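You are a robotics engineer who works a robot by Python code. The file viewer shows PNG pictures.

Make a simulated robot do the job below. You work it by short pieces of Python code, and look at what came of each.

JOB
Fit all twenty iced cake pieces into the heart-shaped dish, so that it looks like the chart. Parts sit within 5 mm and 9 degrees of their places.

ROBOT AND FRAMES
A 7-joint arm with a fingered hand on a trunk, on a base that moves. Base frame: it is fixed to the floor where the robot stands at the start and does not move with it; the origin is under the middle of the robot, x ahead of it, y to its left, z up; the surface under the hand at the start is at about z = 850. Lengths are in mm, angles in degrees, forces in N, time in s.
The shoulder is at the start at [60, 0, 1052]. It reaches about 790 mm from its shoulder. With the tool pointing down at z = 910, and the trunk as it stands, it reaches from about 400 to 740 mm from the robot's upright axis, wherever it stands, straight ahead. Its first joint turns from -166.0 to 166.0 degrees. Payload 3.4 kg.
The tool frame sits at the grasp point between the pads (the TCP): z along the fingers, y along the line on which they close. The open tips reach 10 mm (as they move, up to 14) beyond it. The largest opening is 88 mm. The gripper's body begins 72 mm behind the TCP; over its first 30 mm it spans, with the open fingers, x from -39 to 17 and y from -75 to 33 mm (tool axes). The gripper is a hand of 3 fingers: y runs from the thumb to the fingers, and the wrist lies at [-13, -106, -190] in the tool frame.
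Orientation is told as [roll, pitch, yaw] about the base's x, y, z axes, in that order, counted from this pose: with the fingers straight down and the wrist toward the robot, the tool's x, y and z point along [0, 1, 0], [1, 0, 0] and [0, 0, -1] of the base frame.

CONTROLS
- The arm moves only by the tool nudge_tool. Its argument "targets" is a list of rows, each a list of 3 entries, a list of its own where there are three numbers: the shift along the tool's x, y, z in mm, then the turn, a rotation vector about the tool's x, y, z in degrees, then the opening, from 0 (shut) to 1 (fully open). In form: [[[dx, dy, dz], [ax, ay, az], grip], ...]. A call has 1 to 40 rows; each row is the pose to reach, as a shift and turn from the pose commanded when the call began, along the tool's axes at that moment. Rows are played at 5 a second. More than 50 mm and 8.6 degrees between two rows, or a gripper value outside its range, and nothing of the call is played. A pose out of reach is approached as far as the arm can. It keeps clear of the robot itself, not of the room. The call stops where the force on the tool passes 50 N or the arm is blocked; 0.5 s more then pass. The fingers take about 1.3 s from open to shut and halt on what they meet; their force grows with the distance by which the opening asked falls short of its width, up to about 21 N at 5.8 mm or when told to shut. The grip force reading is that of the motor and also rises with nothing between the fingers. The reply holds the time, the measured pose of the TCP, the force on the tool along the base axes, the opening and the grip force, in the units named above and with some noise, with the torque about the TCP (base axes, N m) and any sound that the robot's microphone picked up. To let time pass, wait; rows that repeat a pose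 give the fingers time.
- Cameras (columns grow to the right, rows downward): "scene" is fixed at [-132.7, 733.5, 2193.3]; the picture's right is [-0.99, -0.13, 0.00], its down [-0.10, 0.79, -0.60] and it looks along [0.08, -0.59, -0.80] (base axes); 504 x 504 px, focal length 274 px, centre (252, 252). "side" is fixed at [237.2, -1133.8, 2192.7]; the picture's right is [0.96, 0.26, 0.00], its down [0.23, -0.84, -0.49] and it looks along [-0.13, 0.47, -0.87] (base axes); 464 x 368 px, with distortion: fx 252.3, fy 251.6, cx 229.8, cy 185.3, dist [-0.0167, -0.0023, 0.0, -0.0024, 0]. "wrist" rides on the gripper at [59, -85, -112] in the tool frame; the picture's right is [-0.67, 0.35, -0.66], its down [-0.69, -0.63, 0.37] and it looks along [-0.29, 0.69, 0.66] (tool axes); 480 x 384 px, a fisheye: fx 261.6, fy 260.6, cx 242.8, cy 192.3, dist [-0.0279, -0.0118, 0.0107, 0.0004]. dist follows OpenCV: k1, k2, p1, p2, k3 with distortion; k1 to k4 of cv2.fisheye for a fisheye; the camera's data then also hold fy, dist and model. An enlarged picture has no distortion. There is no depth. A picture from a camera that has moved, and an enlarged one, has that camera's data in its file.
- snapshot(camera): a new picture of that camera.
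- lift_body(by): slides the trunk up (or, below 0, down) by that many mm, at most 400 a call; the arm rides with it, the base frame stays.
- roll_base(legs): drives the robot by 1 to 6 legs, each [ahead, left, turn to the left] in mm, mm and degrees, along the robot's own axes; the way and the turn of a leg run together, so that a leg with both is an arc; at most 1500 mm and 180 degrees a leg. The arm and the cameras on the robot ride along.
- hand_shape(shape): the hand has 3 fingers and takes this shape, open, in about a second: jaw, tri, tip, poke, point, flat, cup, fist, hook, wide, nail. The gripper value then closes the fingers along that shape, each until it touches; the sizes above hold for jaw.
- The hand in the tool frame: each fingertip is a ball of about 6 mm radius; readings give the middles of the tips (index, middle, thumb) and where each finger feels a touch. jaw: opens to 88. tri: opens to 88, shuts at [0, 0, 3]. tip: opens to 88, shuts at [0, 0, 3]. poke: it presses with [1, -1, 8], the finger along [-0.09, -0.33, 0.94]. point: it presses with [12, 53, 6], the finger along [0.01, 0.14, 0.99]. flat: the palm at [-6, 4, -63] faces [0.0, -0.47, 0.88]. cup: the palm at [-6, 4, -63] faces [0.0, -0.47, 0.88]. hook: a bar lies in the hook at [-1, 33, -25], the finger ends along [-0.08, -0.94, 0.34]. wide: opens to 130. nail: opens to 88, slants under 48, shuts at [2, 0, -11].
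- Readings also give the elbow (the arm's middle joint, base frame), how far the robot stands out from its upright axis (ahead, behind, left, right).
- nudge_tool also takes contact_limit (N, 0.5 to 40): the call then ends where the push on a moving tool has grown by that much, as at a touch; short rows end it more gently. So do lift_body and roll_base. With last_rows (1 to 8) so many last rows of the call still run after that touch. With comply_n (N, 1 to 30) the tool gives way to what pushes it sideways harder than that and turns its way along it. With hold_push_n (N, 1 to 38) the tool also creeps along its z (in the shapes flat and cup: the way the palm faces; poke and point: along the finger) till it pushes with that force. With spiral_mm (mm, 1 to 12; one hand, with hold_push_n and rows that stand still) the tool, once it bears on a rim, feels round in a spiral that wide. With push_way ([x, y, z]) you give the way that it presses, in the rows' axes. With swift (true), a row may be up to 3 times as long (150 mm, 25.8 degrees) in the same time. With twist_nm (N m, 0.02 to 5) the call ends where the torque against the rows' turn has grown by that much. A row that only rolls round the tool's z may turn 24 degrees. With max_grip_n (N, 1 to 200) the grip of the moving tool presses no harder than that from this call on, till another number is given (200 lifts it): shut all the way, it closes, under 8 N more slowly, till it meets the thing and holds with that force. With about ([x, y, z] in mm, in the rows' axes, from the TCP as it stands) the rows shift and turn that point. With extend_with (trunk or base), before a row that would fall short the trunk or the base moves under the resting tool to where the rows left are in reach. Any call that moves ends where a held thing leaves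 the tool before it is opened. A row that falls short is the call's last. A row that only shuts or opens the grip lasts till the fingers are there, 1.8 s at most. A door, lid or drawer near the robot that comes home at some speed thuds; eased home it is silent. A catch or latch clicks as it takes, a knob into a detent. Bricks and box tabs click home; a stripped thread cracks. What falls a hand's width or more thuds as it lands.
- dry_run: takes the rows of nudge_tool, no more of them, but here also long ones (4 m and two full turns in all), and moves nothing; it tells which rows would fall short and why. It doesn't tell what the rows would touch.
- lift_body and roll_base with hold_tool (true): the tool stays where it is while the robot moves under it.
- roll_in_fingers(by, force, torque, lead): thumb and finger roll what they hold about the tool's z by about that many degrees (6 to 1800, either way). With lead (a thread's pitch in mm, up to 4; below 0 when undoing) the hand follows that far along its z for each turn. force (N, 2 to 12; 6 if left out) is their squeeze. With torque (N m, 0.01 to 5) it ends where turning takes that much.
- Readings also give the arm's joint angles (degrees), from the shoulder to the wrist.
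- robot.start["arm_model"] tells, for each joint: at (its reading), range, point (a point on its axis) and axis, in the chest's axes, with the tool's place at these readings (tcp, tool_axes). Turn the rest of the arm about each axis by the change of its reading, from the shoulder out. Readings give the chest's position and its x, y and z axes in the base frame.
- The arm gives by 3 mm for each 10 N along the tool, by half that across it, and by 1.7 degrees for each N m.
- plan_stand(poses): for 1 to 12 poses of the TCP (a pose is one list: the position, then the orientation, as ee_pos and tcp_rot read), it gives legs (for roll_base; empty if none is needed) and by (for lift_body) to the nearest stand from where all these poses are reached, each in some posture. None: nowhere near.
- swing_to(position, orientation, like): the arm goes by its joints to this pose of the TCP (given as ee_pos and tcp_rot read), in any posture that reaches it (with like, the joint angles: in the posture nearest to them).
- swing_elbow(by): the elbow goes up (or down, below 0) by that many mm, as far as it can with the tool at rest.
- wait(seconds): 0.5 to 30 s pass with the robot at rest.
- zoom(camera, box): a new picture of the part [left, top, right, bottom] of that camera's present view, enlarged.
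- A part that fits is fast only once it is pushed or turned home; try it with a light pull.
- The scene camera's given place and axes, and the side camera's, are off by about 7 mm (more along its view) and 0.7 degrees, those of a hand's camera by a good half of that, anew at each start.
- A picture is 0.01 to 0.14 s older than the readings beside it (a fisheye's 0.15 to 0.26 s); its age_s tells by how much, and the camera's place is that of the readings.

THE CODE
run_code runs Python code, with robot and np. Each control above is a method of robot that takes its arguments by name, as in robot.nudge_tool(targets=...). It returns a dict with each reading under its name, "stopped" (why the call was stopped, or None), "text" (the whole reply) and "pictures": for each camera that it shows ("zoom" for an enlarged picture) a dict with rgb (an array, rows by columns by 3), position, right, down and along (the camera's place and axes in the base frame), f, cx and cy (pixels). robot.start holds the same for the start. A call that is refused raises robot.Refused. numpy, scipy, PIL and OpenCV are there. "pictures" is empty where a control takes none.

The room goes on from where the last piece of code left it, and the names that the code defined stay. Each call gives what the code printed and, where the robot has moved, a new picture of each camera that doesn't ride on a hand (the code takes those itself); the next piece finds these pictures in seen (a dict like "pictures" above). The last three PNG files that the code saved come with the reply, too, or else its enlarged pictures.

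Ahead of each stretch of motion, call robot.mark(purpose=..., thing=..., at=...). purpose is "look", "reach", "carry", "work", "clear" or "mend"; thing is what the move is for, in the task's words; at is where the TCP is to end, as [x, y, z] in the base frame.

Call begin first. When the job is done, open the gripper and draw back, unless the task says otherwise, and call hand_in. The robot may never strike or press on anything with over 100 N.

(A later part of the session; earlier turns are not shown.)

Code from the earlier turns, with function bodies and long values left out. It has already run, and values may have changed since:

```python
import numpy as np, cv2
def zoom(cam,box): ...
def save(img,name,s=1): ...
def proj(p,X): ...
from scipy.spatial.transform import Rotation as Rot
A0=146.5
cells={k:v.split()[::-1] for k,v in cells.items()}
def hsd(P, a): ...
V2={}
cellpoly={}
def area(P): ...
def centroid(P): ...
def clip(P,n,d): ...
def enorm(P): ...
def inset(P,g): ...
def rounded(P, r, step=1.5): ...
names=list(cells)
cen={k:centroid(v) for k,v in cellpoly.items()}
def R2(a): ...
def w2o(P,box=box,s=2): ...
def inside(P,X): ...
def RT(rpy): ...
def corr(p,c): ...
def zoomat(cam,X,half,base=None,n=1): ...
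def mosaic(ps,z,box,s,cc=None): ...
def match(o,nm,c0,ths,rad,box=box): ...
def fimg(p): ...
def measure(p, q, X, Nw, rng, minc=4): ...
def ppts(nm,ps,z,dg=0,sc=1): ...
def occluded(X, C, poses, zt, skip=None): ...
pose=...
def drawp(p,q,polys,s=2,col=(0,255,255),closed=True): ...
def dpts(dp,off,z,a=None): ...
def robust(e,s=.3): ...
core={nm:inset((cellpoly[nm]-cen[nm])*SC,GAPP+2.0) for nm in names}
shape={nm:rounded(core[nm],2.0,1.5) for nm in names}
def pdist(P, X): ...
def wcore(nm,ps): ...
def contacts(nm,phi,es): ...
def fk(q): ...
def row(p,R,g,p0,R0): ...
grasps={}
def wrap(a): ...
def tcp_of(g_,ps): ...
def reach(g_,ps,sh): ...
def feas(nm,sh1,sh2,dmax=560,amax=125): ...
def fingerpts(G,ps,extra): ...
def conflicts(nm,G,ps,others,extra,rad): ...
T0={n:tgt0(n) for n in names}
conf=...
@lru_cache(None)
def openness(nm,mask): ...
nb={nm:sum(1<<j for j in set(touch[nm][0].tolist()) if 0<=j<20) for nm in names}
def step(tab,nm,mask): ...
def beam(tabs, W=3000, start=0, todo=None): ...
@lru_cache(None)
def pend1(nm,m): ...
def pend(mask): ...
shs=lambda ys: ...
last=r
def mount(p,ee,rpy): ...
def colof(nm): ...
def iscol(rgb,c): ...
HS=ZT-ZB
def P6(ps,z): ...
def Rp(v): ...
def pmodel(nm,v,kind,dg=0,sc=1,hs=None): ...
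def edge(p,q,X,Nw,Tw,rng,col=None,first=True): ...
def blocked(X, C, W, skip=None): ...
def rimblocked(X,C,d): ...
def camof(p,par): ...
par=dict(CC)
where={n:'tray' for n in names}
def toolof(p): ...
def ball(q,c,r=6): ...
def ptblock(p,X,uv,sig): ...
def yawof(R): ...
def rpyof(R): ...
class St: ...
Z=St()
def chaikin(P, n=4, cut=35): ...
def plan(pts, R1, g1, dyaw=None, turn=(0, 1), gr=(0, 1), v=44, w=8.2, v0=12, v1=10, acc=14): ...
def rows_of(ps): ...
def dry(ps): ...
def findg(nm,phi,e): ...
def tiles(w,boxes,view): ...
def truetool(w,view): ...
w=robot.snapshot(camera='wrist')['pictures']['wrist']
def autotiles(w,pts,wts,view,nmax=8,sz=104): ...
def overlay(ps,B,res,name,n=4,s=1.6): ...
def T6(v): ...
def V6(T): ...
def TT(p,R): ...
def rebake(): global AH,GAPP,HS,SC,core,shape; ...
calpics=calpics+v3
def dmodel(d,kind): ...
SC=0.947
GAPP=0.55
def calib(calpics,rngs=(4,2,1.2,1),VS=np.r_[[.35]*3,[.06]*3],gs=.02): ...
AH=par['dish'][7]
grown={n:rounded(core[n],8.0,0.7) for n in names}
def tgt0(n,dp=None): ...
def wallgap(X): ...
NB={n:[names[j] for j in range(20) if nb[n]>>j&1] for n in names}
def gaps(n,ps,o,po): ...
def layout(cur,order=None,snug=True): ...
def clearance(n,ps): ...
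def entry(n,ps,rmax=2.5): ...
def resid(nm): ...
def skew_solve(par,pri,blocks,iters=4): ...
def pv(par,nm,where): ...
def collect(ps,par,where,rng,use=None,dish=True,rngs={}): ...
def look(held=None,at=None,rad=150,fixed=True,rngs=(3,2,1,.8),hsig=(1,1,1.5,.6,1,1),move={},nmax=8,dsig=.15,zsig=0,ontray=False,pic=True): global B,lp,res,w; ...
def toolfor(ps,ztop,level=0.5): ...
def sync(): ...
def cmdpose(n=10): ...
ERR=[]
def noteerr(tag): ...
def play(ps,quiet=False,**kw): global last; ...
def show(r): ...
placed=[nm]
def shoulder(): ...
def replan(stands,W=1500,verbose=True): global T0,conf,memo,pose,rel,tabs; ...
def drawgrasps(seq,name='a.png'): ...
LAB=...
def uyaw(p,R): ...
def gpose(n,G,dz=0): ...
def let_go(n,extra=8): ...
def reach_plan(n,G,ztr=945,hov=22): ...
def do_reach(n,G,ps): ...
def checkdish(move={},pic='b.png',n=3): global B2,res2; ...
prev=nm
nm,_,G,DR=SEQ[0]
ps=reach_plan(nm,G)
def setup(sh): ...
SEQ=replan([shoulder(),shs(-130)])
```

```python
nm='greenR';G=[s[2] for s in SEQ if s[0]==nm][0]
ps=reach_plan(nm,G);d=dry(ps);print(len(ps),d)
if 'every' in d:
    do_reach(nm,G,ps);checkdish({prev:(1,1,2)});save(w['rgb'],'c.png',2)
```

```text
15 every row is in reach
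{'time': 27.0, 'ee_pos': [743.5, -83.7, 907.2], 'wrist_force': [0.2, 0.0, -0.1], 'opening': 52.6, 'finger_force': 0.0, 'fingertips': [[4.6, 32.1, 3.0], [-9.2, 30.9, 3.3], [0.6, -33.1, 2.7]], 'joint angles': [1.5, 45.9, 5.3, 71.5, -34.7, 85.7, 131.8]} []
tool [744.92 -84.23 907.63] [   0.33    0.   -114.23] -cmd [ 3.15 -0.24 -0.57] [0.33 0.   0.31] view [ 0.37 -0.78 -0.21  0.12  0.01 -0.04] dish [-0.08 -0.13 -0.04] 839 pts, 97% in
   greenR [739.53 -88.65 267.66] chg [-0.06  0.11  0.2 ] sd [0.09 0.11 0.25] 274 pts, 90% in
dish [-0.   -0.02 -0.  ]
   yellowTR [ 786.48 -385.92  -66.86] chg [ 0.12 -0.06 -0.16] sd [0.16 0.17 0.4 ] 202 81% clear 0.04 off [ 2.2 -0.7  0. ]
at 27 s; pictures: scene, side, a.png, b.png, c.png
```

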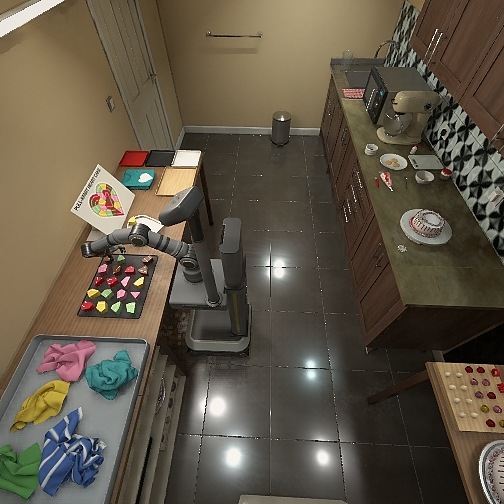

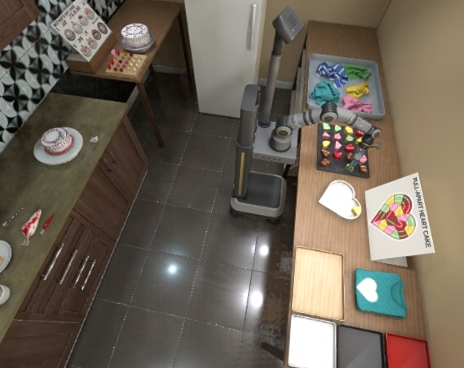

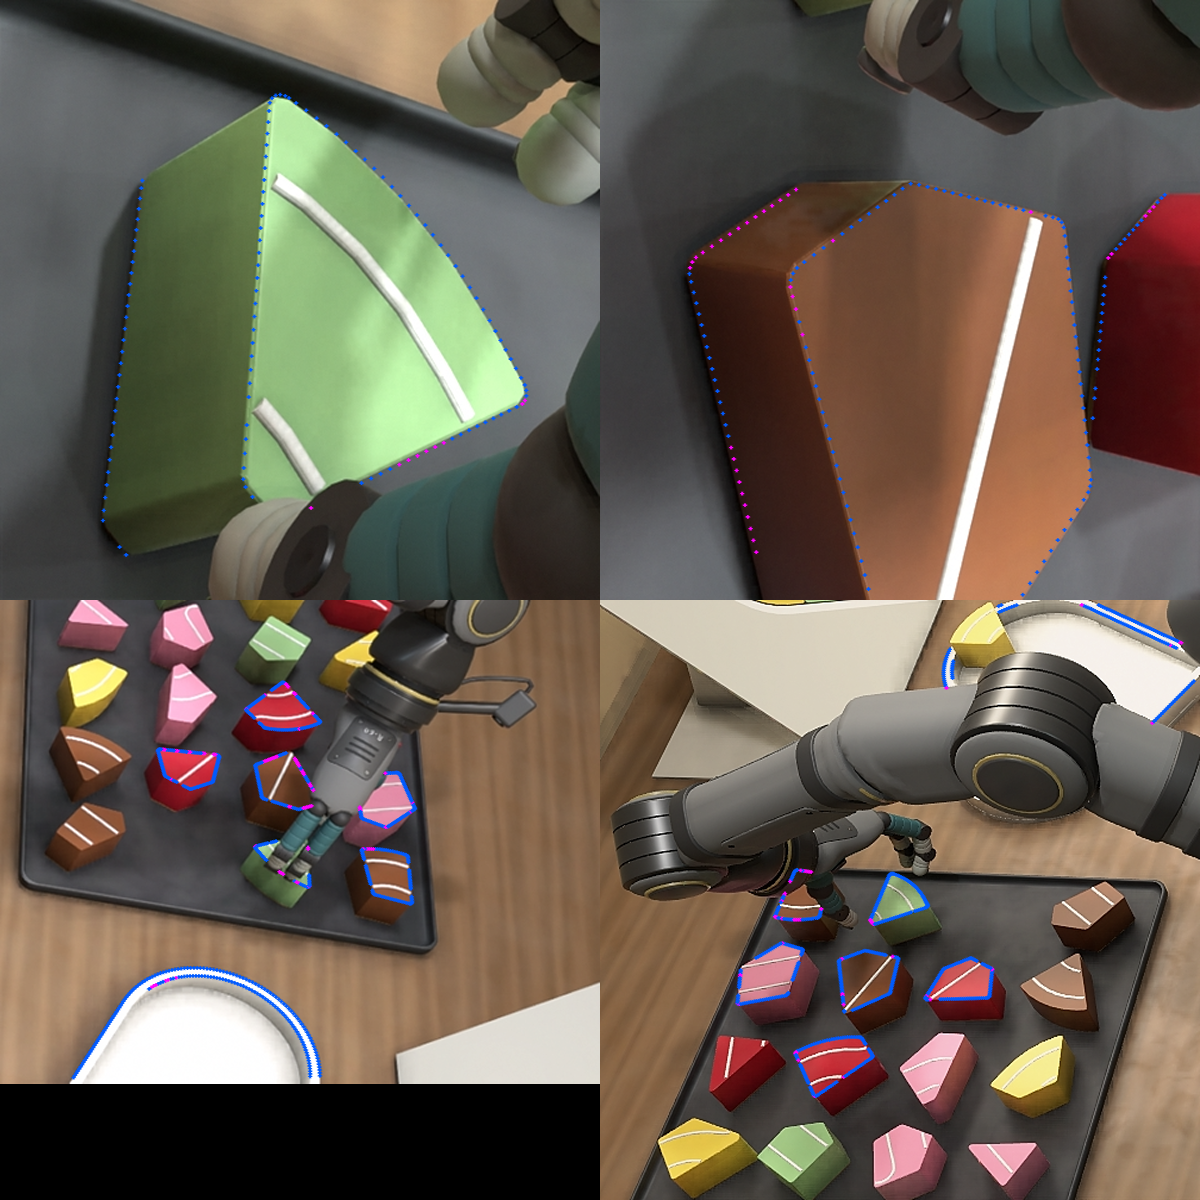

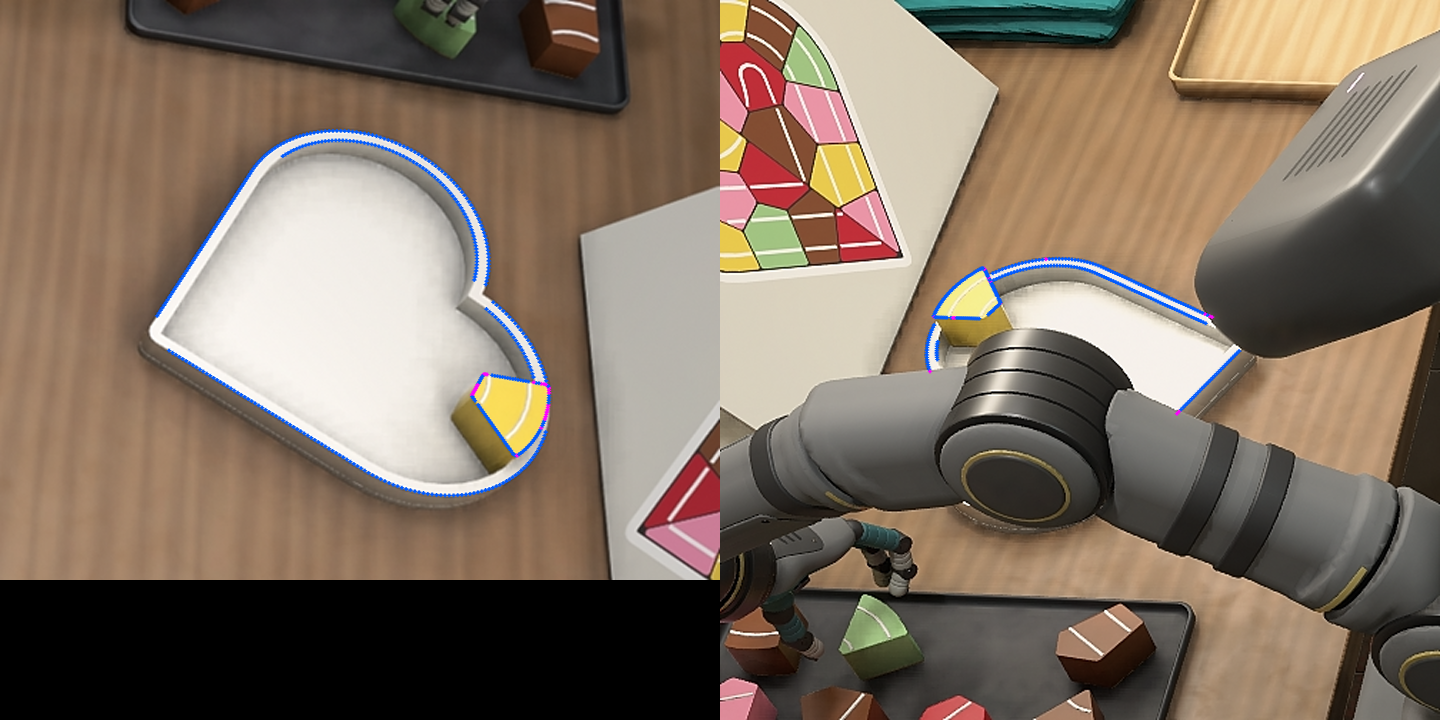

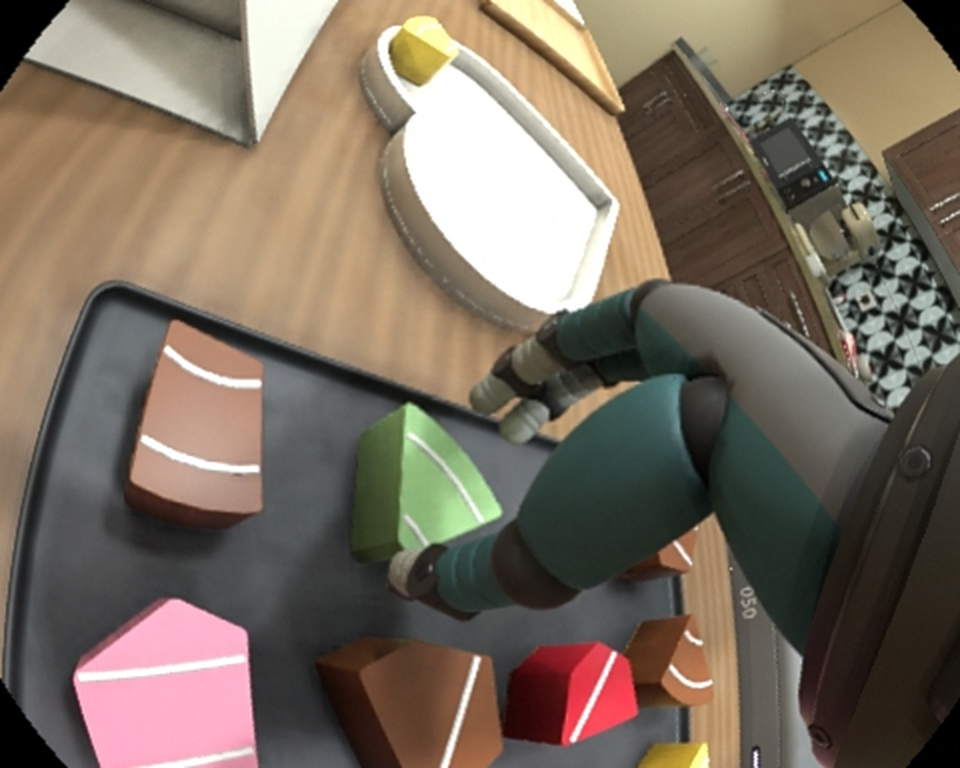

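```python
def aim(p,R,k=1.0):
    # commanded pose that should bring the tool to p, R
    e,er=ERR[-1][3],ERR[-1][4];return p-k*e,Rot.from_rotvec(-np.radians(er)*k).as_matrix()@R
def blend(a,b,u): return a[0]+(b[0]-a[0])*u,Rot.from_rotvec(Rot.from_matrix(b[1]@a[1].T).as_rotvec()*u).as_matrix()@a[1]
def grip(n,G,force=6):
    gp,gR=aim(*gpose(n,G));H=Z.p[2]-gp[2];ps=[]
    for u,f in ((.7,.25),(1,.55),(1,.8),(1,.95),(1,1)):
        p_,R_=blend((Z.p,Z.R),(gp,gR),u);p_[2]=Z.p[2]-H*f;ps.append((p_,R_,Z.g))
    robot.mark(purpose='reach',thing=LAB[n],at=gp.round().tolist())
    r=play(ps,quiet=True,contact_limit=4)
    if r['stopped']: show(r);return False
    r=play([(Z.p,Z.R,0.0)],max_grip_n=force)
    look(n,ontray=True);print('  err',noteerr('grasp')[0].round(2),'in hand',Z.inhand[:3,3].round(1),'planned',np.round([-G[2],-G[3],-2.5],1),'turn',wrap(yawof(Z.tR)-par[n][2]-G[1]).round(1))
    return True
grip(nm,G)
```

```text
{'time': 29.7, 'ee_pos': [739.3, -82.1, 887.8], 'wrist_force': [0.4, 0.6, -0.3], 'opening': 39.0, 'finger_force': 5.8, 'fingertips': [[4.9, 24.8, 2.8], [-9.0, 23.6, 2.9], [-0.3, -26.9, 2.9]], 'joint angles': [2.7, 47.3, 7.0, 73.0, -35.6, 84.1, 133.8]} ['mean force: [0.08, 0.0, 0.02]', 'touch: [[6.0, 20.7, 2.7], [-8.0, 18.4, 2.8], [-0.4, -23.5, 3.3]]']
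tool [740.69 -83.36 887.62] [  -0.26    0.16 -114.6 ] -cmd [2.15 0.27 0.84] [0.07 0.17 0.05] view [ 0.21 -1.4  -0.54  0.07  0.08 -0.08] dish [-0.03 -0.07 -0.02] 835 pts, 98% in
   greenR [740.28 -87.71 268.46 888.7    0.31  -0.41] chg [ 0.75  0.94  0.8  -0.01  0.31 -0.41] sd [0.09 0.1  0.24 0.11 0.3  0.21] 256 pts, 77% in
  err [2.15 0.27 0.84] in hand [ 1.4  4.1 -1.1] planned [-0.   5.2 -2.5] turn -1.1
at 30 s; pictures: scene, side, a.png
```

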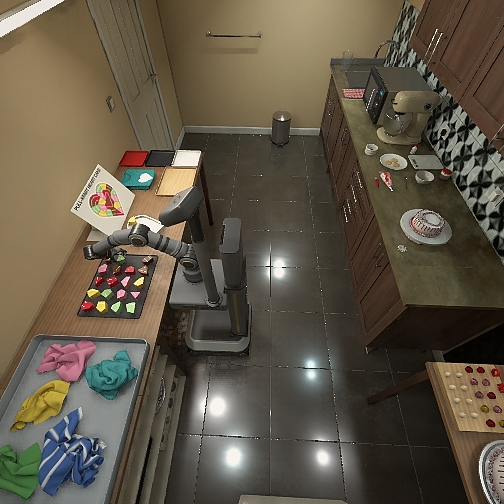

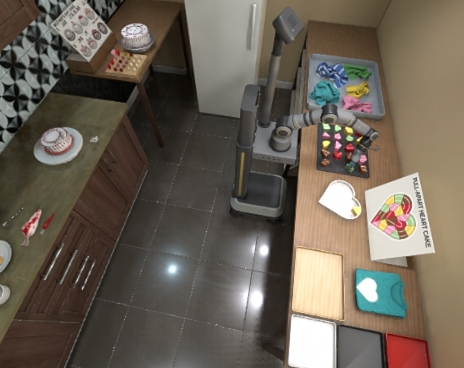

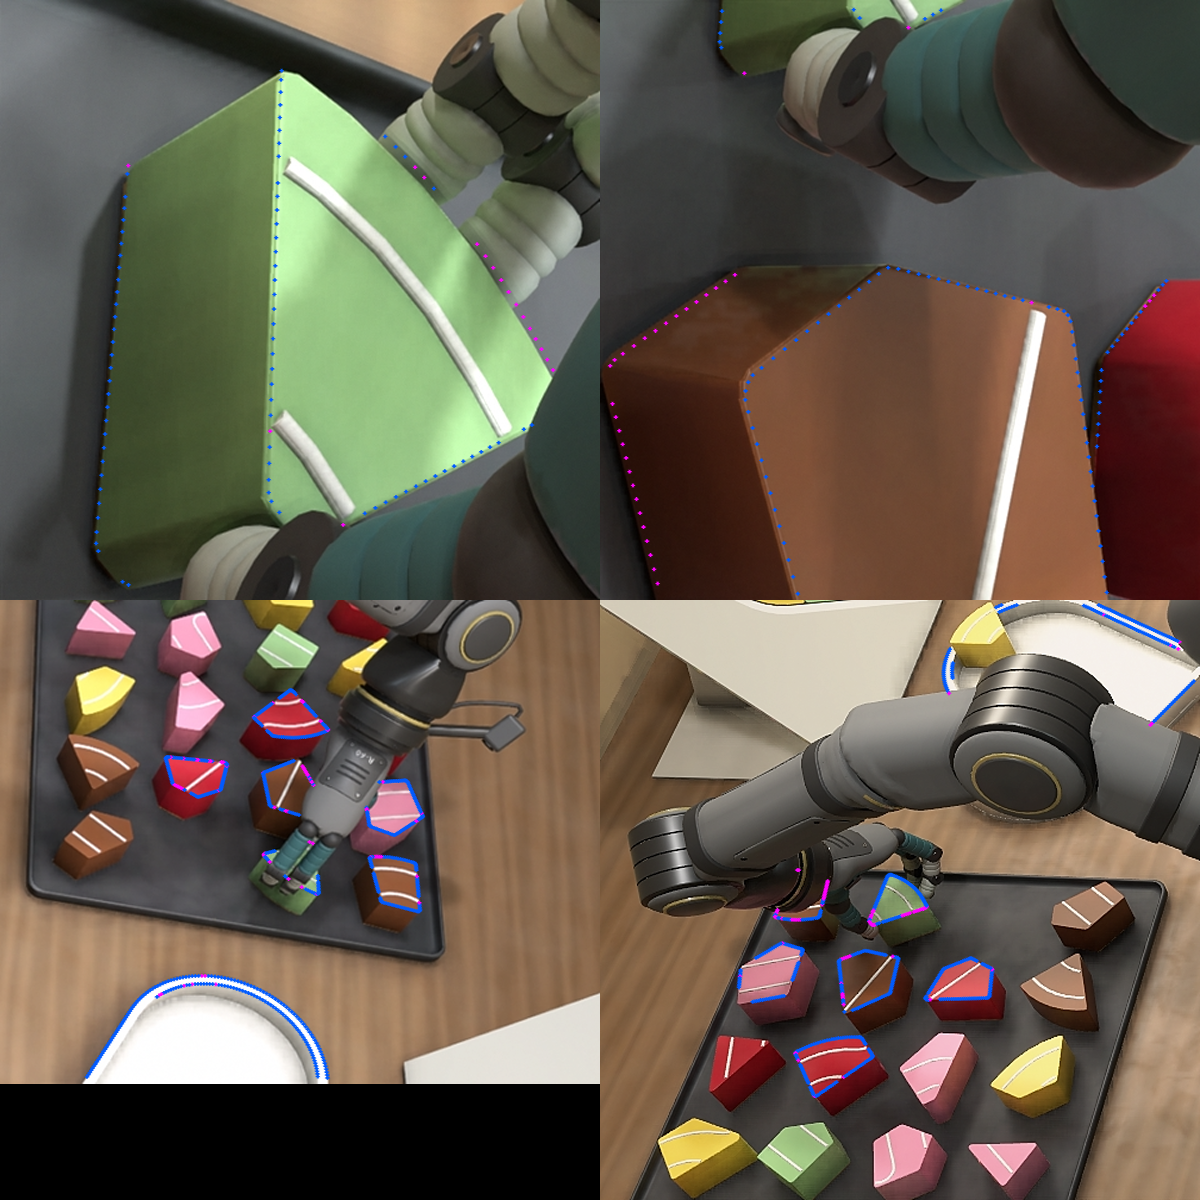

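```python
ims=[]
for n in ('brownR','pinkR'):
    z=zoomat('wrist',np.r_[par[n][:2],885],48,corr(w,par['wrist']),3);z['view']=Z.view;q=camof(z,par)
    im=cv2.resize(z['rgb'],None,fx=3,fy=3,interpolation=cv2.INTER_CUBIC)
    for kind in (0,1):
        for uv in proj(q,pmodel(n,pv(par,n,'tray'),kind)[0])*3-.5: cv2.circle(im,tuple(np.int32(uv*16)),20,(0,90,255),-1,cv2.LINE_AA,4)
    ims.append(im)
save(ims[0],'a.png');save(ims[1],'b.png')
z=zoom('wrist',[185,185,255,255]);save(z['rgb'],'c.png',3)
```

```text
at 30 s; pictures: a.png, b.png, c.png
```

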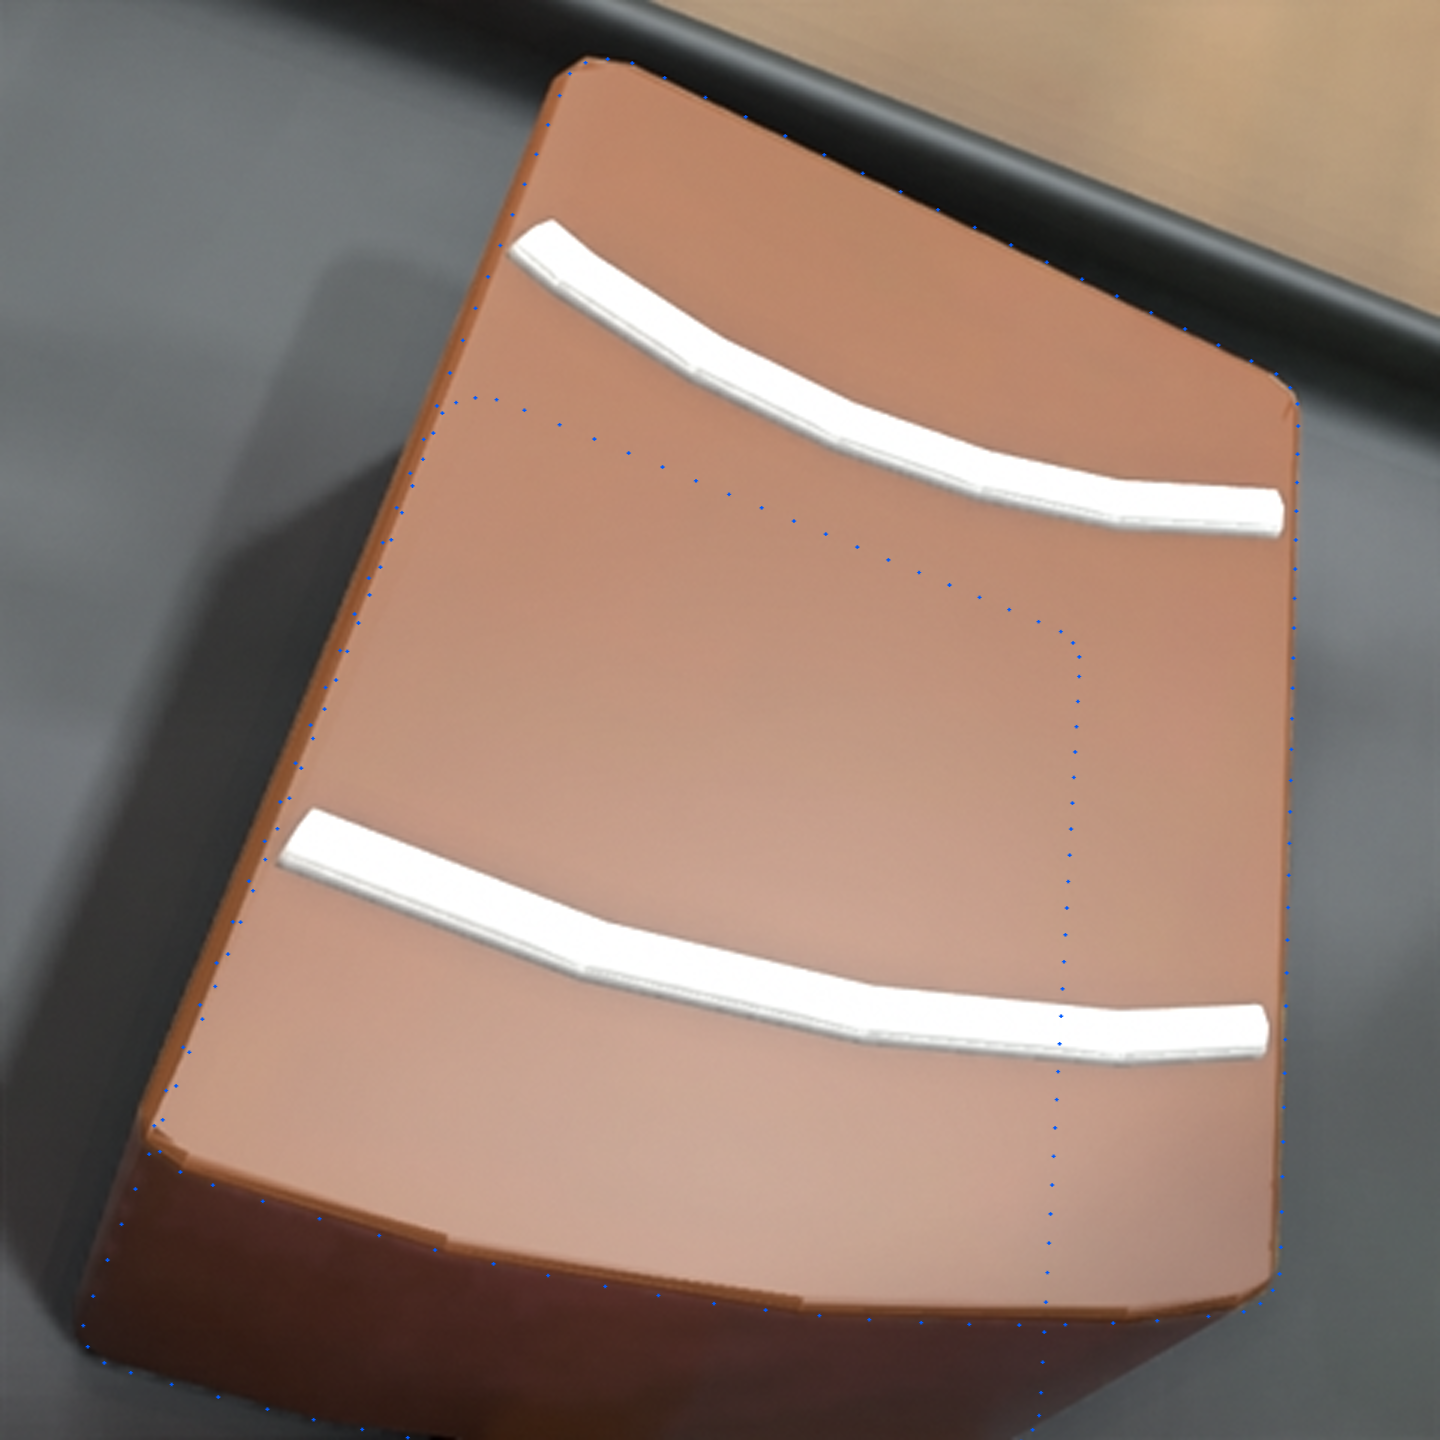

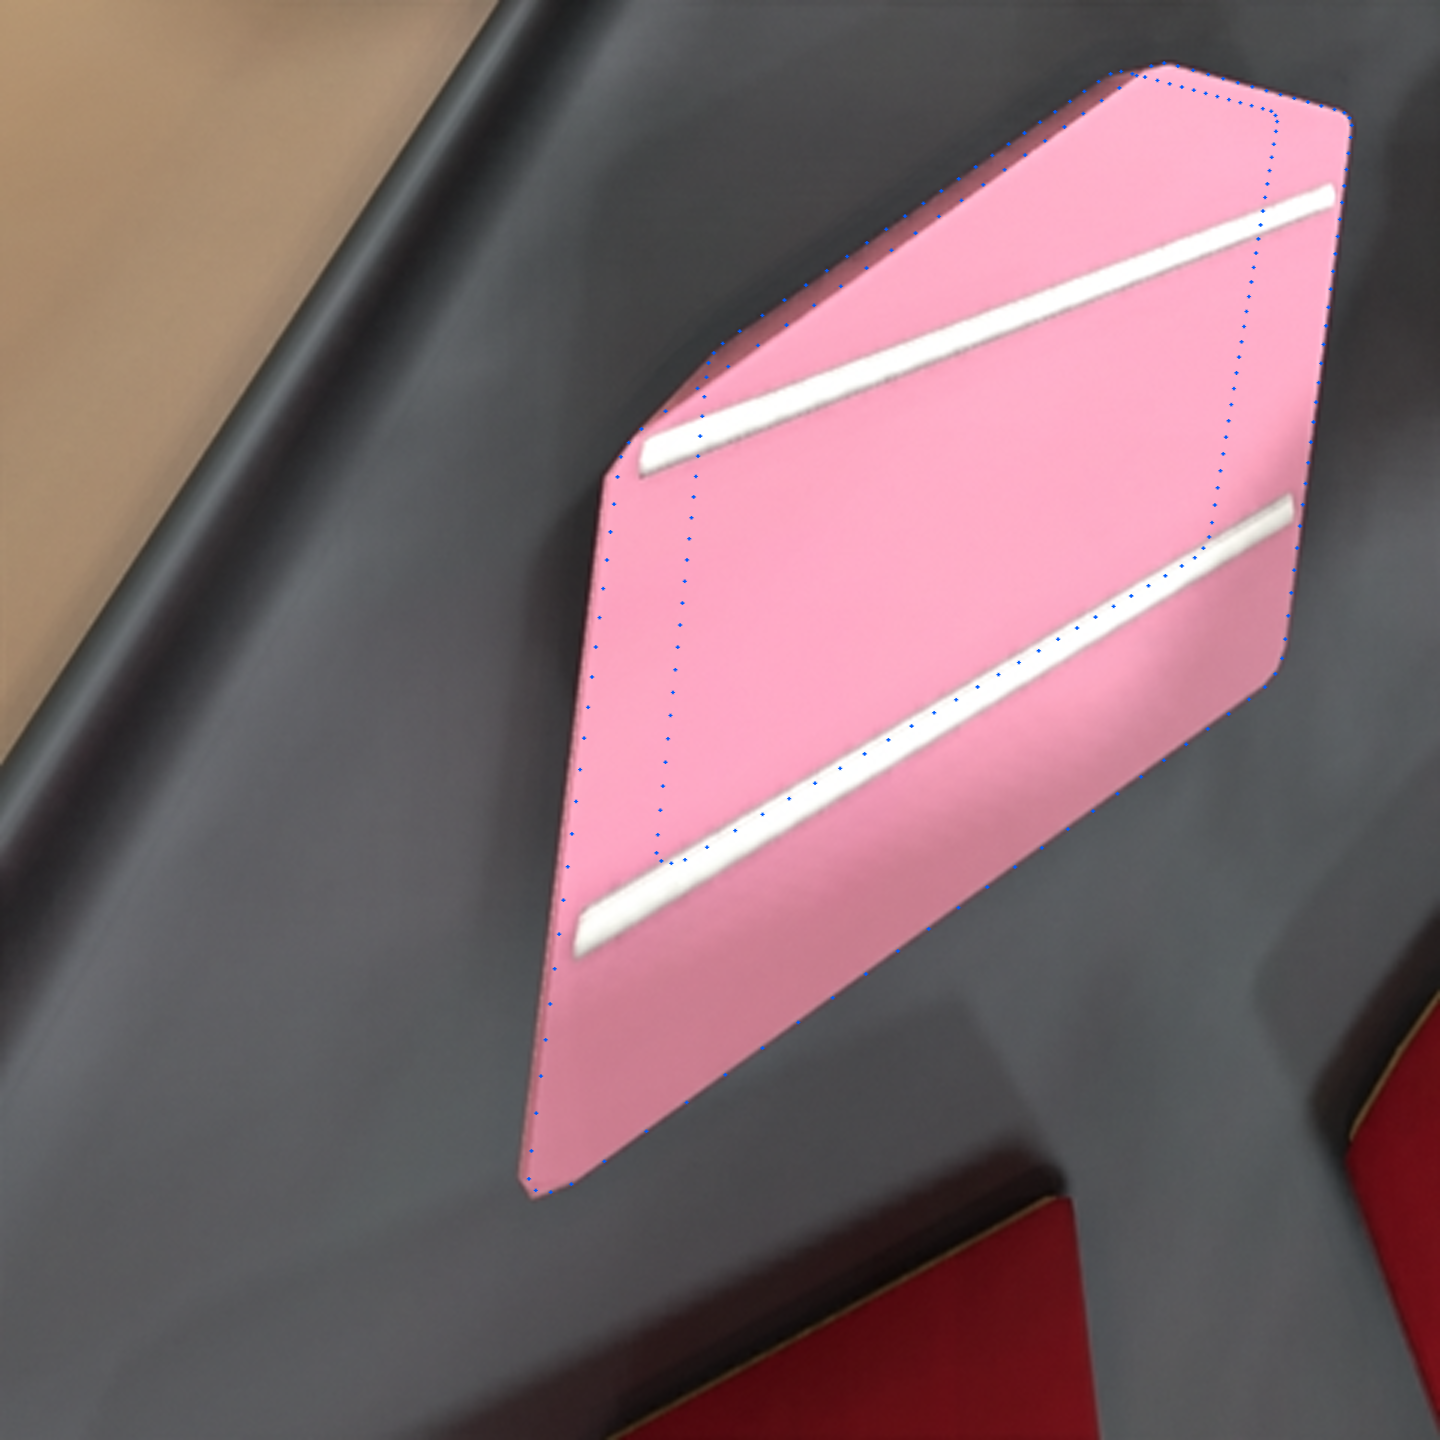

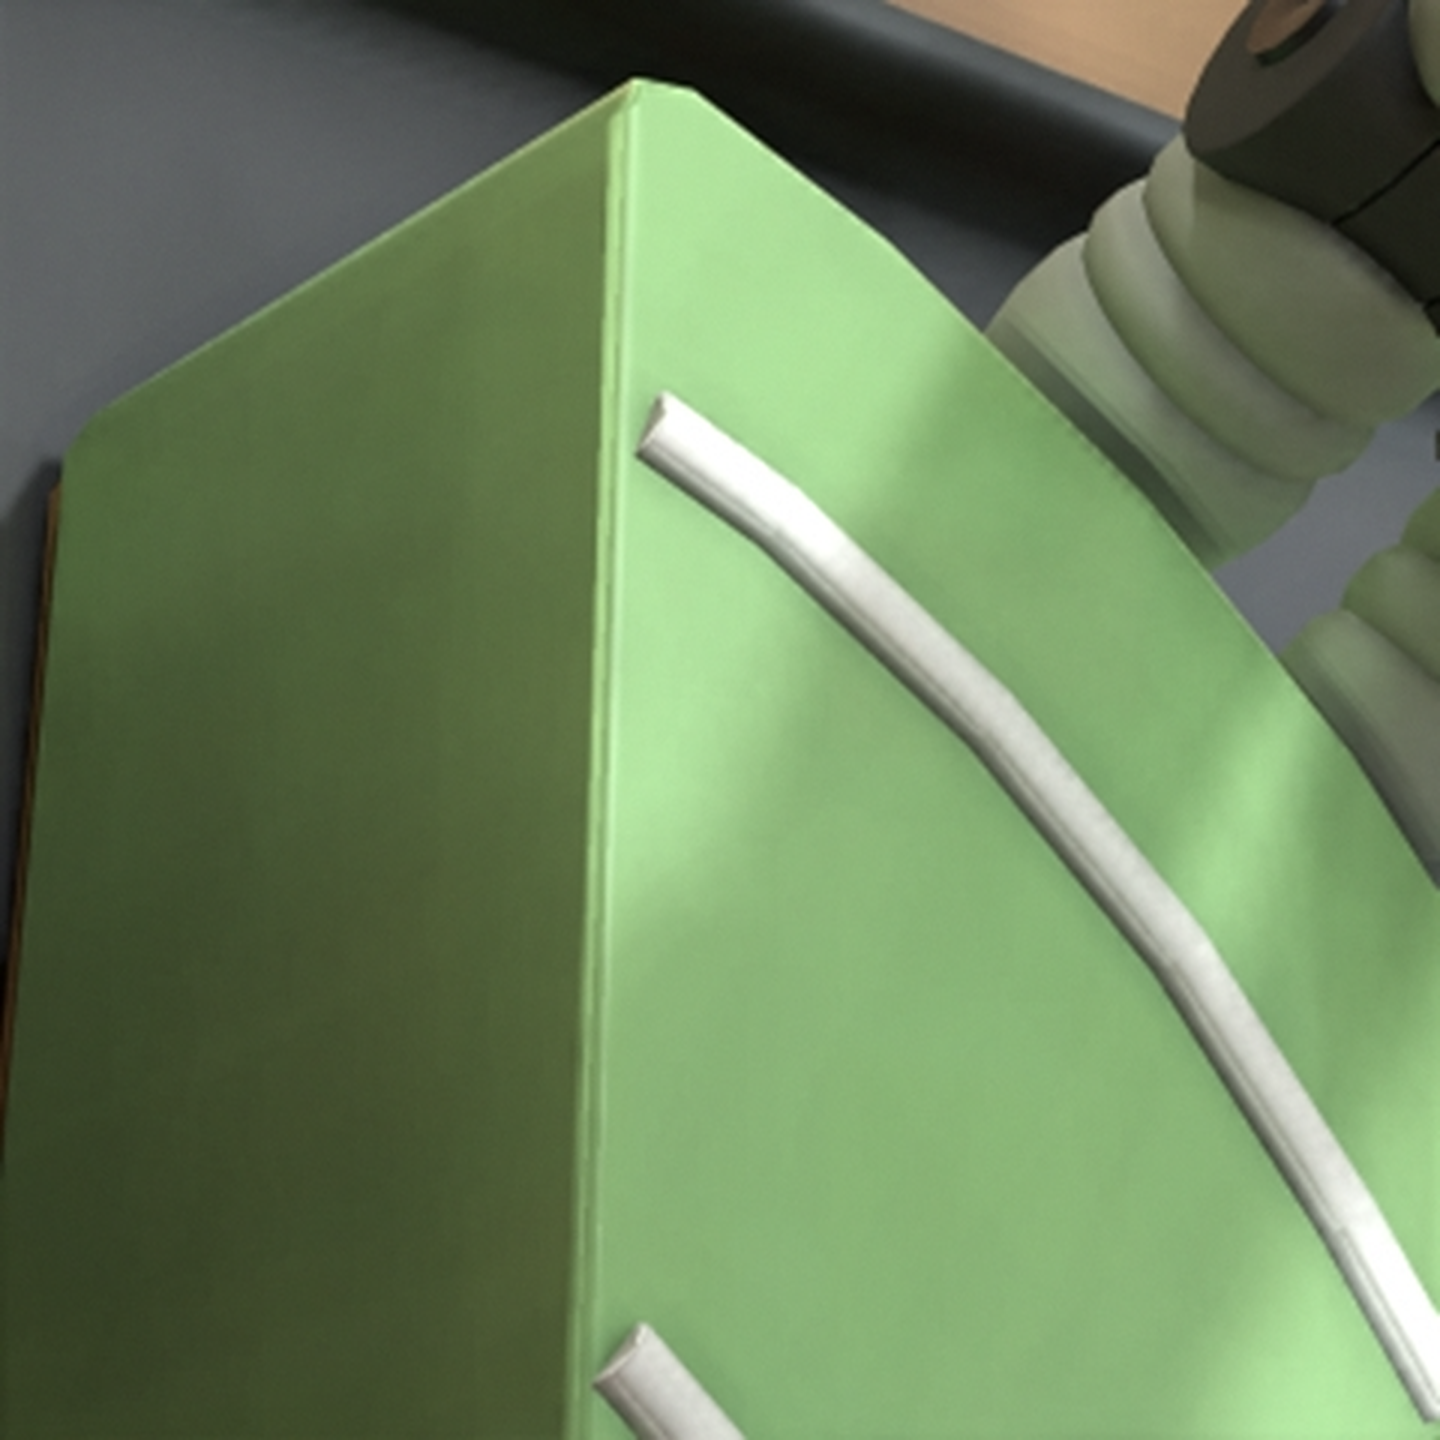

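```python
RHO=0.5;RC=2.5
def rebuild():
    global core,shape,mshape,grown
    core={};shape={};mshape={}
    for n in names:
        P=(cellpoly[n]-cen[n])*SC;core[n]=inset(P,GAPP+2.0);shape[n]=rounded(core[n],2.0,1.5)
        E,N_=shape[n];vs=np.array([(V2[k]-cen[n])*SC for k in cells[n]])
        Q=inset(P,GAPP);nn,L=enorm(Q);turn=np.degrees(np.arccos(np.clip((nn*np.roll(nn,1,0)).sum(1),-1,1)));cv_=Q[turn>12];tn=turn[turn>12]
        keep=(np.linalg.norm(E[:,None]-cv_,axis=-1)>1.2+RC*np.tan(np.radians(tn)/2)).all(1)
        U=E/SC+cen[n];arc=(hsd(U,A0)>-1.2)&((np.abs(U[:,0])+U[:,1])*.5**.5>A0)
        mshape[n]=((E-.17*arc[:,None]*N_)[keep],N_[keep])
def pmodel(n,v,kind,dg=0,sc=1,hs=None,C=None):
    E,N_=mshape[n];R=Rp(v);hs=HS if hs is None else hs;N3=np.c_[N_,np.zeros(len(E))]@R.T
    X=np.c_[E*sc-dg*N_,np.full(len(E),-hs*kind)]@R.T+[v[0],v[1],v[3]]
    if kind==0 and C is not None:
        d=C-X;u=(d*N3).sum(1);h=d[:,2]
        inner=u<-h           # seen flatly from behind: the top's own edge is the outline
        near=u>0
        a=np.where(near,NEARF,np.where(inner,1.,0.))[:,None]
        X=X-a*RHO*N3-(1-a)*RHO*R[:,2]
    return X,N3,np.c_[-N_[:,1],N_[:,0],np.zeros(len(E))]@R.T
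NEARF=.55
def collect(ps,par,where,rng,use=None,dish=True,rngs={}):
    W={n:pv(par,n,w_) for n,w_ in where.items()};blocks=[]
    for p in ps:
        q=camof(p,par);C=q['position'];h,w_=p['rgb'].shape[:2];fx=p['cam']!='wrist'
        for n in (use if use is not None else where):
            c=np.r_[W[n][:2],W[n][3]-15];dep=(c-C)@q['along']
            if dep<20 or (np.abs(proj(q,c)-[w_/2,h/2])>np.array([w_,h])/2+60*q['f']/dep).any(): continue
            for kind in ((0,) if fx else (0,1)):
                fun=lambda P,n=n,kind=kind,wh=where[n],C=C: pmodel(n,pv(P,n,wh),kind,P['g'][0],P['g'][1],P['g'][2],C)
                X,N_,T_=fun(par);ok=~blocked(X,C,W,n);d=C-X;fac=(d*N_).sum(1)/np.linalg.norm(d,axis=1)
                if kind: ok&=(fac>.15)&~rimblocked(X,C,par['dish'])
                else: ok&=(fac<0)|(fac>.06)
                if ok.sum()<3: continue
                i0=np.where(ok)[0];e=edge(p,q,X[ok],N_[ok],T_[ok],rngs.get(n,rng),colof(n),first=kind==0)
                if e: blocks.append((p,(n,kind,tuple(C.round(3))),fun,('ih',Z.view) if where[n]=='held' else (n,'z','g'),i0[e[0]],e[1],np.hypot(np.maximum(e[2],.16),.22*(fac[i0[e[0]]]>0)*(1-kind))*(1+.3*kind)))
        if dish:
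            for kind in range(2):
                fun=lambda P,kind=kind: dmodel(P['dish'],kind)
                X,N_,T_=fun(par);d=C-X;ok=~blocked(X,C,W)
                if kind!=1: ok&=(d*N_).sum(1)/np.linalg.norm(d,axis=1)<-.15
                if ok.sum()<3: continue
                i0=np.where(ok)[0];e=edge(p,q,X[ok],N_[ok],T_[ok],rngs.get('dish',rng),'dish' if kind==1 else 'dishin',first=False)
                if e: blocks.append((p,('dish',kind),fun,('dish',),i0[e[0]],e[1],np.maximum(e[2],.16)))
    return blocks
def rebake():
    global SC,HS,GAPP,AH
    SC*=par['g'][1];GAPP=GAPP*par['g'][1]+par['g'][0];HS=par['g'][2];par['g']=np.array([0,1,HS]);AH=par['dish'][7];rebuild()
import copy
bak=copy.deepcopy(par);bakw=dict(where);bakS=(SC,GAPP,HS)
vcur=Z.view
more=tiles(w,[(30,150,135,265),(20,280,135,384),(150,284,260,384),(240,284,345,384),(175,5,280,110),(190,70,310,175)],vcur);par[vcur]=bak[vcur].copy()
for p in more: p['skip']={'greenR','yellowTR'}
par['yellowTR']=np.array([661.68,-94.49,203.15]);par['greenR']=np.array([739.53,-88.65,267.66]);where={n:'tray' for n in names};rebuild()
calpics=calpics+more
B,res=calib(calpics,(1.5,1.2,1),VS=np.r_[[.5]*3,[.07]*3]);print(SC*par['g'][1],GAPP*par['g'][1]+par['g'][0])
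for kind in (0,1):
    for v in ('v0','v1','v2','v3',vcur):
        e=np.concatenate([r for r,b in zip(res,B) if b[1][0] in names and b[1][1]==kind and b[0].get('view')==v]);print(kind,v,len(e),np.percentile(e,[10,50,90]).round(2))
```

```text
{'scene': [2.36, -1.6, 3.32, 0.31, -0.18, -0.39], 'side': [-0.0, 2.05, 0.18, -0.07, -0.14, 0.35], 'wrist': [0.55, -0.19, 1.22, 0.01, -0.24, 0.16], 'z': [888.83, 890.8], 'g': [0.129, 1.018, 31.44], 'dish': [580.8, -383.46, -66.81, 0.6, 7.83, 874.72, 856.84, 140.12], 'v0': [0.37, -0.19, -0.03, -0.02, 0.01, 0.07], 'v1': [-0.02, -0.17, -0.24, 0.21, 0.04, -0.04], 'v2': [-0.18, 0.62, 0.49, -0.01, -0.04, -0.01], 'v3': [-0.09, 0.24, -0.08, -0.02, -0.06, -0.01], 'v13': [0.11, -0.62, -0.28, 0.01, 0.05, -0.03]}
{'scene': [2.154, 1.359, 2.725, 0.028, 0.071, 0.092], 'side': [2.205, 1.405, 2.86, 0.029, 0.063, 0.1], 'wrist': [0.407, 0.443, 0.7, 0.083, 0.053, 0.081], 'z': [0.663, 30.0], 'g': [0.048, 0.003, 0.064], 'dish': [0.683, 0.594, 0.115, 0.112, 0.107, 0.668, 30.0, 0.286]}
scene 2460 0.124 0.312
side 2069 0.141 0.354
v0 5601 0.128 0.312
v1 3819 0.108 0.319
v13 874 0.073 0.3
v2 1120 0.068 0.328
v3 887 0.05 0.42
wrist 6 0.216 0.55
[[-0.0, 0.4], [-0.7, 0.2], [0.2, -0.0], [-1.2, 1.8], [-0.5, 0.9], [0.2, 1.7], [-2.2, -2.3], [-1.4, -1.4]]
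0.9629656596317719 0.6069130662184018
0 v0 3876 [-0.29 -0.07  0.15]
0 v1 2227 [-0.19  0.01  0.25]
0 v2 504 [-0.12  0.05  0.35]
0 v3 394 [-0.1   0.07  0.48]
0 v13 372 [-0.26 -0.    0.34]
1 v0 1490 [-0.32 -0.01  0.25]
1 v1 1107 [-0.18  0.05  0.36]
1 v2 229 [-0.37  0.03  0.28]
1 v3 115 [-0.4   0.05  0.26]
1 v13 128 [-0.35 -0.12  0.15]
at 30 s; pictures: 312_zoom.png, 313_zoom.png, 314_zoom.png
```

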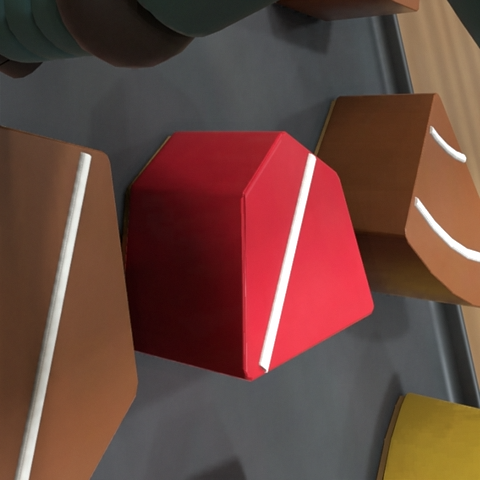

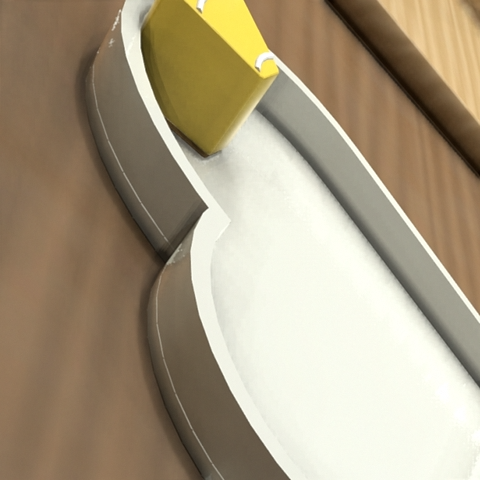

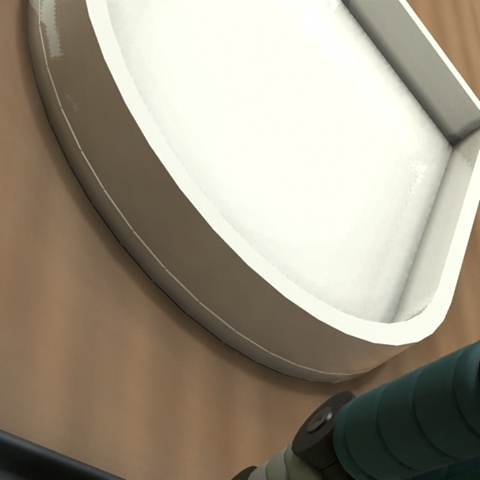

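```python
SC=0.957;GAPP=0.5;HS=par['g'][2];par['g']=np.array([0,1,HS]);rebuild()
B,res=calib(calpics,(1,1),VS=np.r_[[.5]*3,[.07]*3],gs=0);rebake();print(SC,GAPP,HS)
GAPP=min(GAPP,.5);rebuild();grown={n:rounded(core[n],8.0,0.7) for n in names}
par['dish'][6]=par['dish'][5]-18;zf=par['dish'][6];par['z'][1]=ZD=zf+34.1
par['yellowTR']=bak['yellowTR'].copy();where['yellowTR']='dish'
def tgt0(n,dp=None):
    d=par['dish'];return np.r_[R2(d[2])@(cen[n]*SC+[0,(d[7]-A0*SC)*.85])+d[:2],d[2]]
LAY={n:tgt0(n) for n in names}
checkdish({'yellowTR':(1,1,2)})
par['greenR']=bak['greenR'][:3].copy();look('greenR',ontray=True)
def resid(n):
    for b,e in zip(B,res):
        if b[1][0]==n: print(b[0]['cam'],b[1][1],e[::2].round(1))
resid('greenR')
def layout(cur,order,verbose=True):
    todo=[n for n in order if n not in placed];ix={n:i for i,n in enumerate(todo)};T0_={n:tgt0(n) for n in names}
    mask=sum(1<<names.index(n) for n in placed);W={}
    for n in todo:
        op=openness(n,mask&nb[n]);W[n]=np.interp(op,[60,120,170,210],[2.6,1.6,.75,.5]);mask|=1<<names.index(n)
    prs=[(n,o) for n in todo for o in NB[n] if o in placed or ix[o]<ix[n]]
    def parts(v):
        P={n:v[3*i:3*i+3] for n,i in ix.items()};P.update({n:par[n][:3] for n in placed});return P
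    def soft(g): g=np.clip(np.atleast_1d(g),-2,30);return np.exp(-g/.9)+.6*np.exp(-g/.2)
    def rp(P,n,o):
        if o=='wall':
            g=(wallgap(wcore(n,P[n]))-2)[wsel[n]];return W[n]*.8*soft(g+.1)*np.sqrt(2/max(2,len(g)))
        return W[n]*soft(gaps(n,P[n],o,P[o])[psel[n,o]])
    psel={(n,o):np.argsort(gaps(n,T0_[n],o,T0_[o]))[:3] for n,o in prs};wsel={n:np.where(wallgap(wcore(n,T0_[n]))-2<3.2)[0] for n in todo}
    prs+=[(n,'wall') for n in todo if len(wsel[n])]
    v=np.concatenate([LAY[n] for n in todo]);v0=np.concatenate([T0_[n] for n in todo]);wp=np.tile([.11,.11,.09],len(todo))
    for it in range(12):
        P=parts(v);A=np.diag(wp**2+.01);b=-wp**2*(v-v0)
        for n,o in prs:
            r=rp(P,n,o);ii=[];J=[]
            for k in (n,o):
                if k in ix:
                    for j in range(3):
                        Q=dict(P);Q[k]=P[k].copy();Q[k][j]+=1e-3;J.append((rp(Q,n,o)-r)/1e-3);ii.append(3*ix[k]+j)
            J=np.array(J).T;A[np.ix_(ii,ii)]+=2*J.T@J;b[ii]-=J.T@r
        v=v+np.linalg.solve(A,b)
    P=parts(v);LAY.update({n:P[n].copy() for n in todo})
    gm={(n,o):(wallgap(wcore(n,P[n])).min()-2 if o=='wall' else gaps(n,P[n],o,P[o]).min()) for n,o in prs}
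    print('target',cur,LAY[cur].round(2),'off nominal',(LAY[cur]-T0_[cur]).round(2),{o:round(float(g),2) for (n,o),g in gm.items() if n==cur},'max off %.1f'%max(np.linalg.norm((LAY[n]-T0_[n])[:2]) for n in todo))
    if verbose: print('  least gap at insertion:',{n:round(float(min([g for (m,o),g in gm.items() if m==n]+[9])),1) for n in todo})
    return LAY[cur]
ORDER=[nm]+[s[0] for s in SEQ if s[0]!=nm]
tg=layout(nm,ORDER)
```

```text
{'scene': [1.48, -1.61, 5.34, 0.31, -0.18, -0.39], 'side': [0.61, 1.7, 2.28, -0.07, -0.14, 0.35], 'wrist': [0.61, -0.11, 1.56, 0.02, -0.24, 0.15], 'z': [888.85, 890.8], 'g': [0.005, 1.0, 31.387], 'dish': [580.76, -383.09, -66.81, 0.6, 7.83, 874.76, 856.84, 139.93], 'v0': [0.3, -0.14, 0.15, -0.02, 0.01, 0.07], 'v1': [-0.2, 0.06, -0.24, 0.21, 0.05, -0.03], 'v2': [-0.17, 0.63, 0.43, -0.02, -0.04, -0.01], 'v3': [-0.04, 0.21, -0.17, -0.02, -0.06, -0.01], 'v13': [0.22, -0.64, -0.29, 0.01, 0.05, -0.03]}
{'scene': [2.101, 1.372, 2.325, 0.028, 0.072, 0.094], 'side': [2.164, 1.404, 2.465, 0.028, 0.064, 0.102], 'wrist': [0.431, 0.465, 0.692, 0.084, 0.054, 0.082], 'z': [0.699, 30.0], 'g': [0.028, 0.0, 0.055], 'dish': [0.69, 0.527, 0.117, 0.111, 0.107, 0.703, 30.0, 0.252]}
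scene 2491 0.124 0.308
side 2098 0.138 0.354
v0 5669 0.127 0.309
v1 3857 0.108 0.315
v13 877 0.073 0.288
v2 1131 0.072 0.34
v3 895 0.049 0.447
wrist 6 0.292 0.623
[[-0.1, 0.5], [-0.8, 0.2], [0.3, 0.1], [-1.2, 1.7], [-0.5, 1.0], [0.1, 1.8], [-2.6, -2.1], [-1.8, -1.4]]
0.957 0.5048449776331971 31.387444877580442
dish [-0.06  0.02 -0.  ]
   yellowTR [ 786.51 -385.47  -67.09] chg [ 0.03  0.45 -0.23] sd [0.18 0.2  0.53] 143 86% clear -0.23 off [ 1.  -0.3 -0.3]
tool [740.3  -83.08 887.47] [  -0.29    0.14 -114.57] -cmd [1.75 0.56 0.7 ] [0.04 0.14 0.08] view [ 0.31 -0.91 -0.38  0.05  0.06 -0.04] dish [-0.02 -0.06 -0.  ] 832 pts, 98% in
   greenR [740.15 -87.29 268.58 888.65   0.53  -0.13] chg [-0.13  0.42  0.12 -0.2   0.53 -0.13] sd [0.12 0.12 0.35 0.12 0.37 0.3 ] 199 pts, 91% in
wrist 0 [ 0.3  0.3  0.3  0.3  0.3  0.2  0.3  0.3  0.3  0.4  0.4  0.4  0.3  0.4  0.4  0.4  0.4  0.7  0.4  0.3  0.3  0.3  0.3  0.3  0.3  0.2 -0.3  0.2  0.1  0.1  0.1  0.1  0.1
  0.1  0.1  0.1  0.1]
wrist 1 [ 0.3  0.2  0.2  0.2  0.2  0.1  0.2  0.1  0.1  0.1  0.   0.  -0. ]
side 0 [-0.   0.  -0.   2.7  2.7 -0.1 -0.1 -0.4  0.2  0.1  0.   0.2  0.2  0.4]
scene 0 [ 0.1  0.2 -0.1 -0.   0.1  0.1  0.1 -0.  -0.  -0.1 -0.1 -0.2 -0.2 -0.1 -0.1  0.1 -0.1  0.1  0.   0.2  0.   0.4  0.3  0.4  0.2  0.2  0.3  0.4  0.4  0.4  0.4  0.5  0.6
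  2.1  0.5  0.6]
target greenR [ 726.71 -422.77  -66.96] off nominal [-0.83 -0.73 -0.14] {'wall': -0.02} max off 1.9
  least gap at insertion: {'greenR': -0.0, 'pinkTip': 0.4, 'redTip': 0.3, 'greenLL': 0.1, 'brownLL': 0.1, 'greenT': 0.2, 'brownR': 0.4, 'redC': 0.3, 'pinkR': 0.2, 'brownC': 0.7, 'pinkT': 0.7, 'redT': 0.2, 'brownTL': 0.1, 'greenL': -0.0, 'yellowC': 1.0, 'redU': 1.1, 'yellowL': 0.5, 'yellowLR': 0.6, 'pinkCL': 1.2}
at 30 s; pictures: b.png, a.png
```

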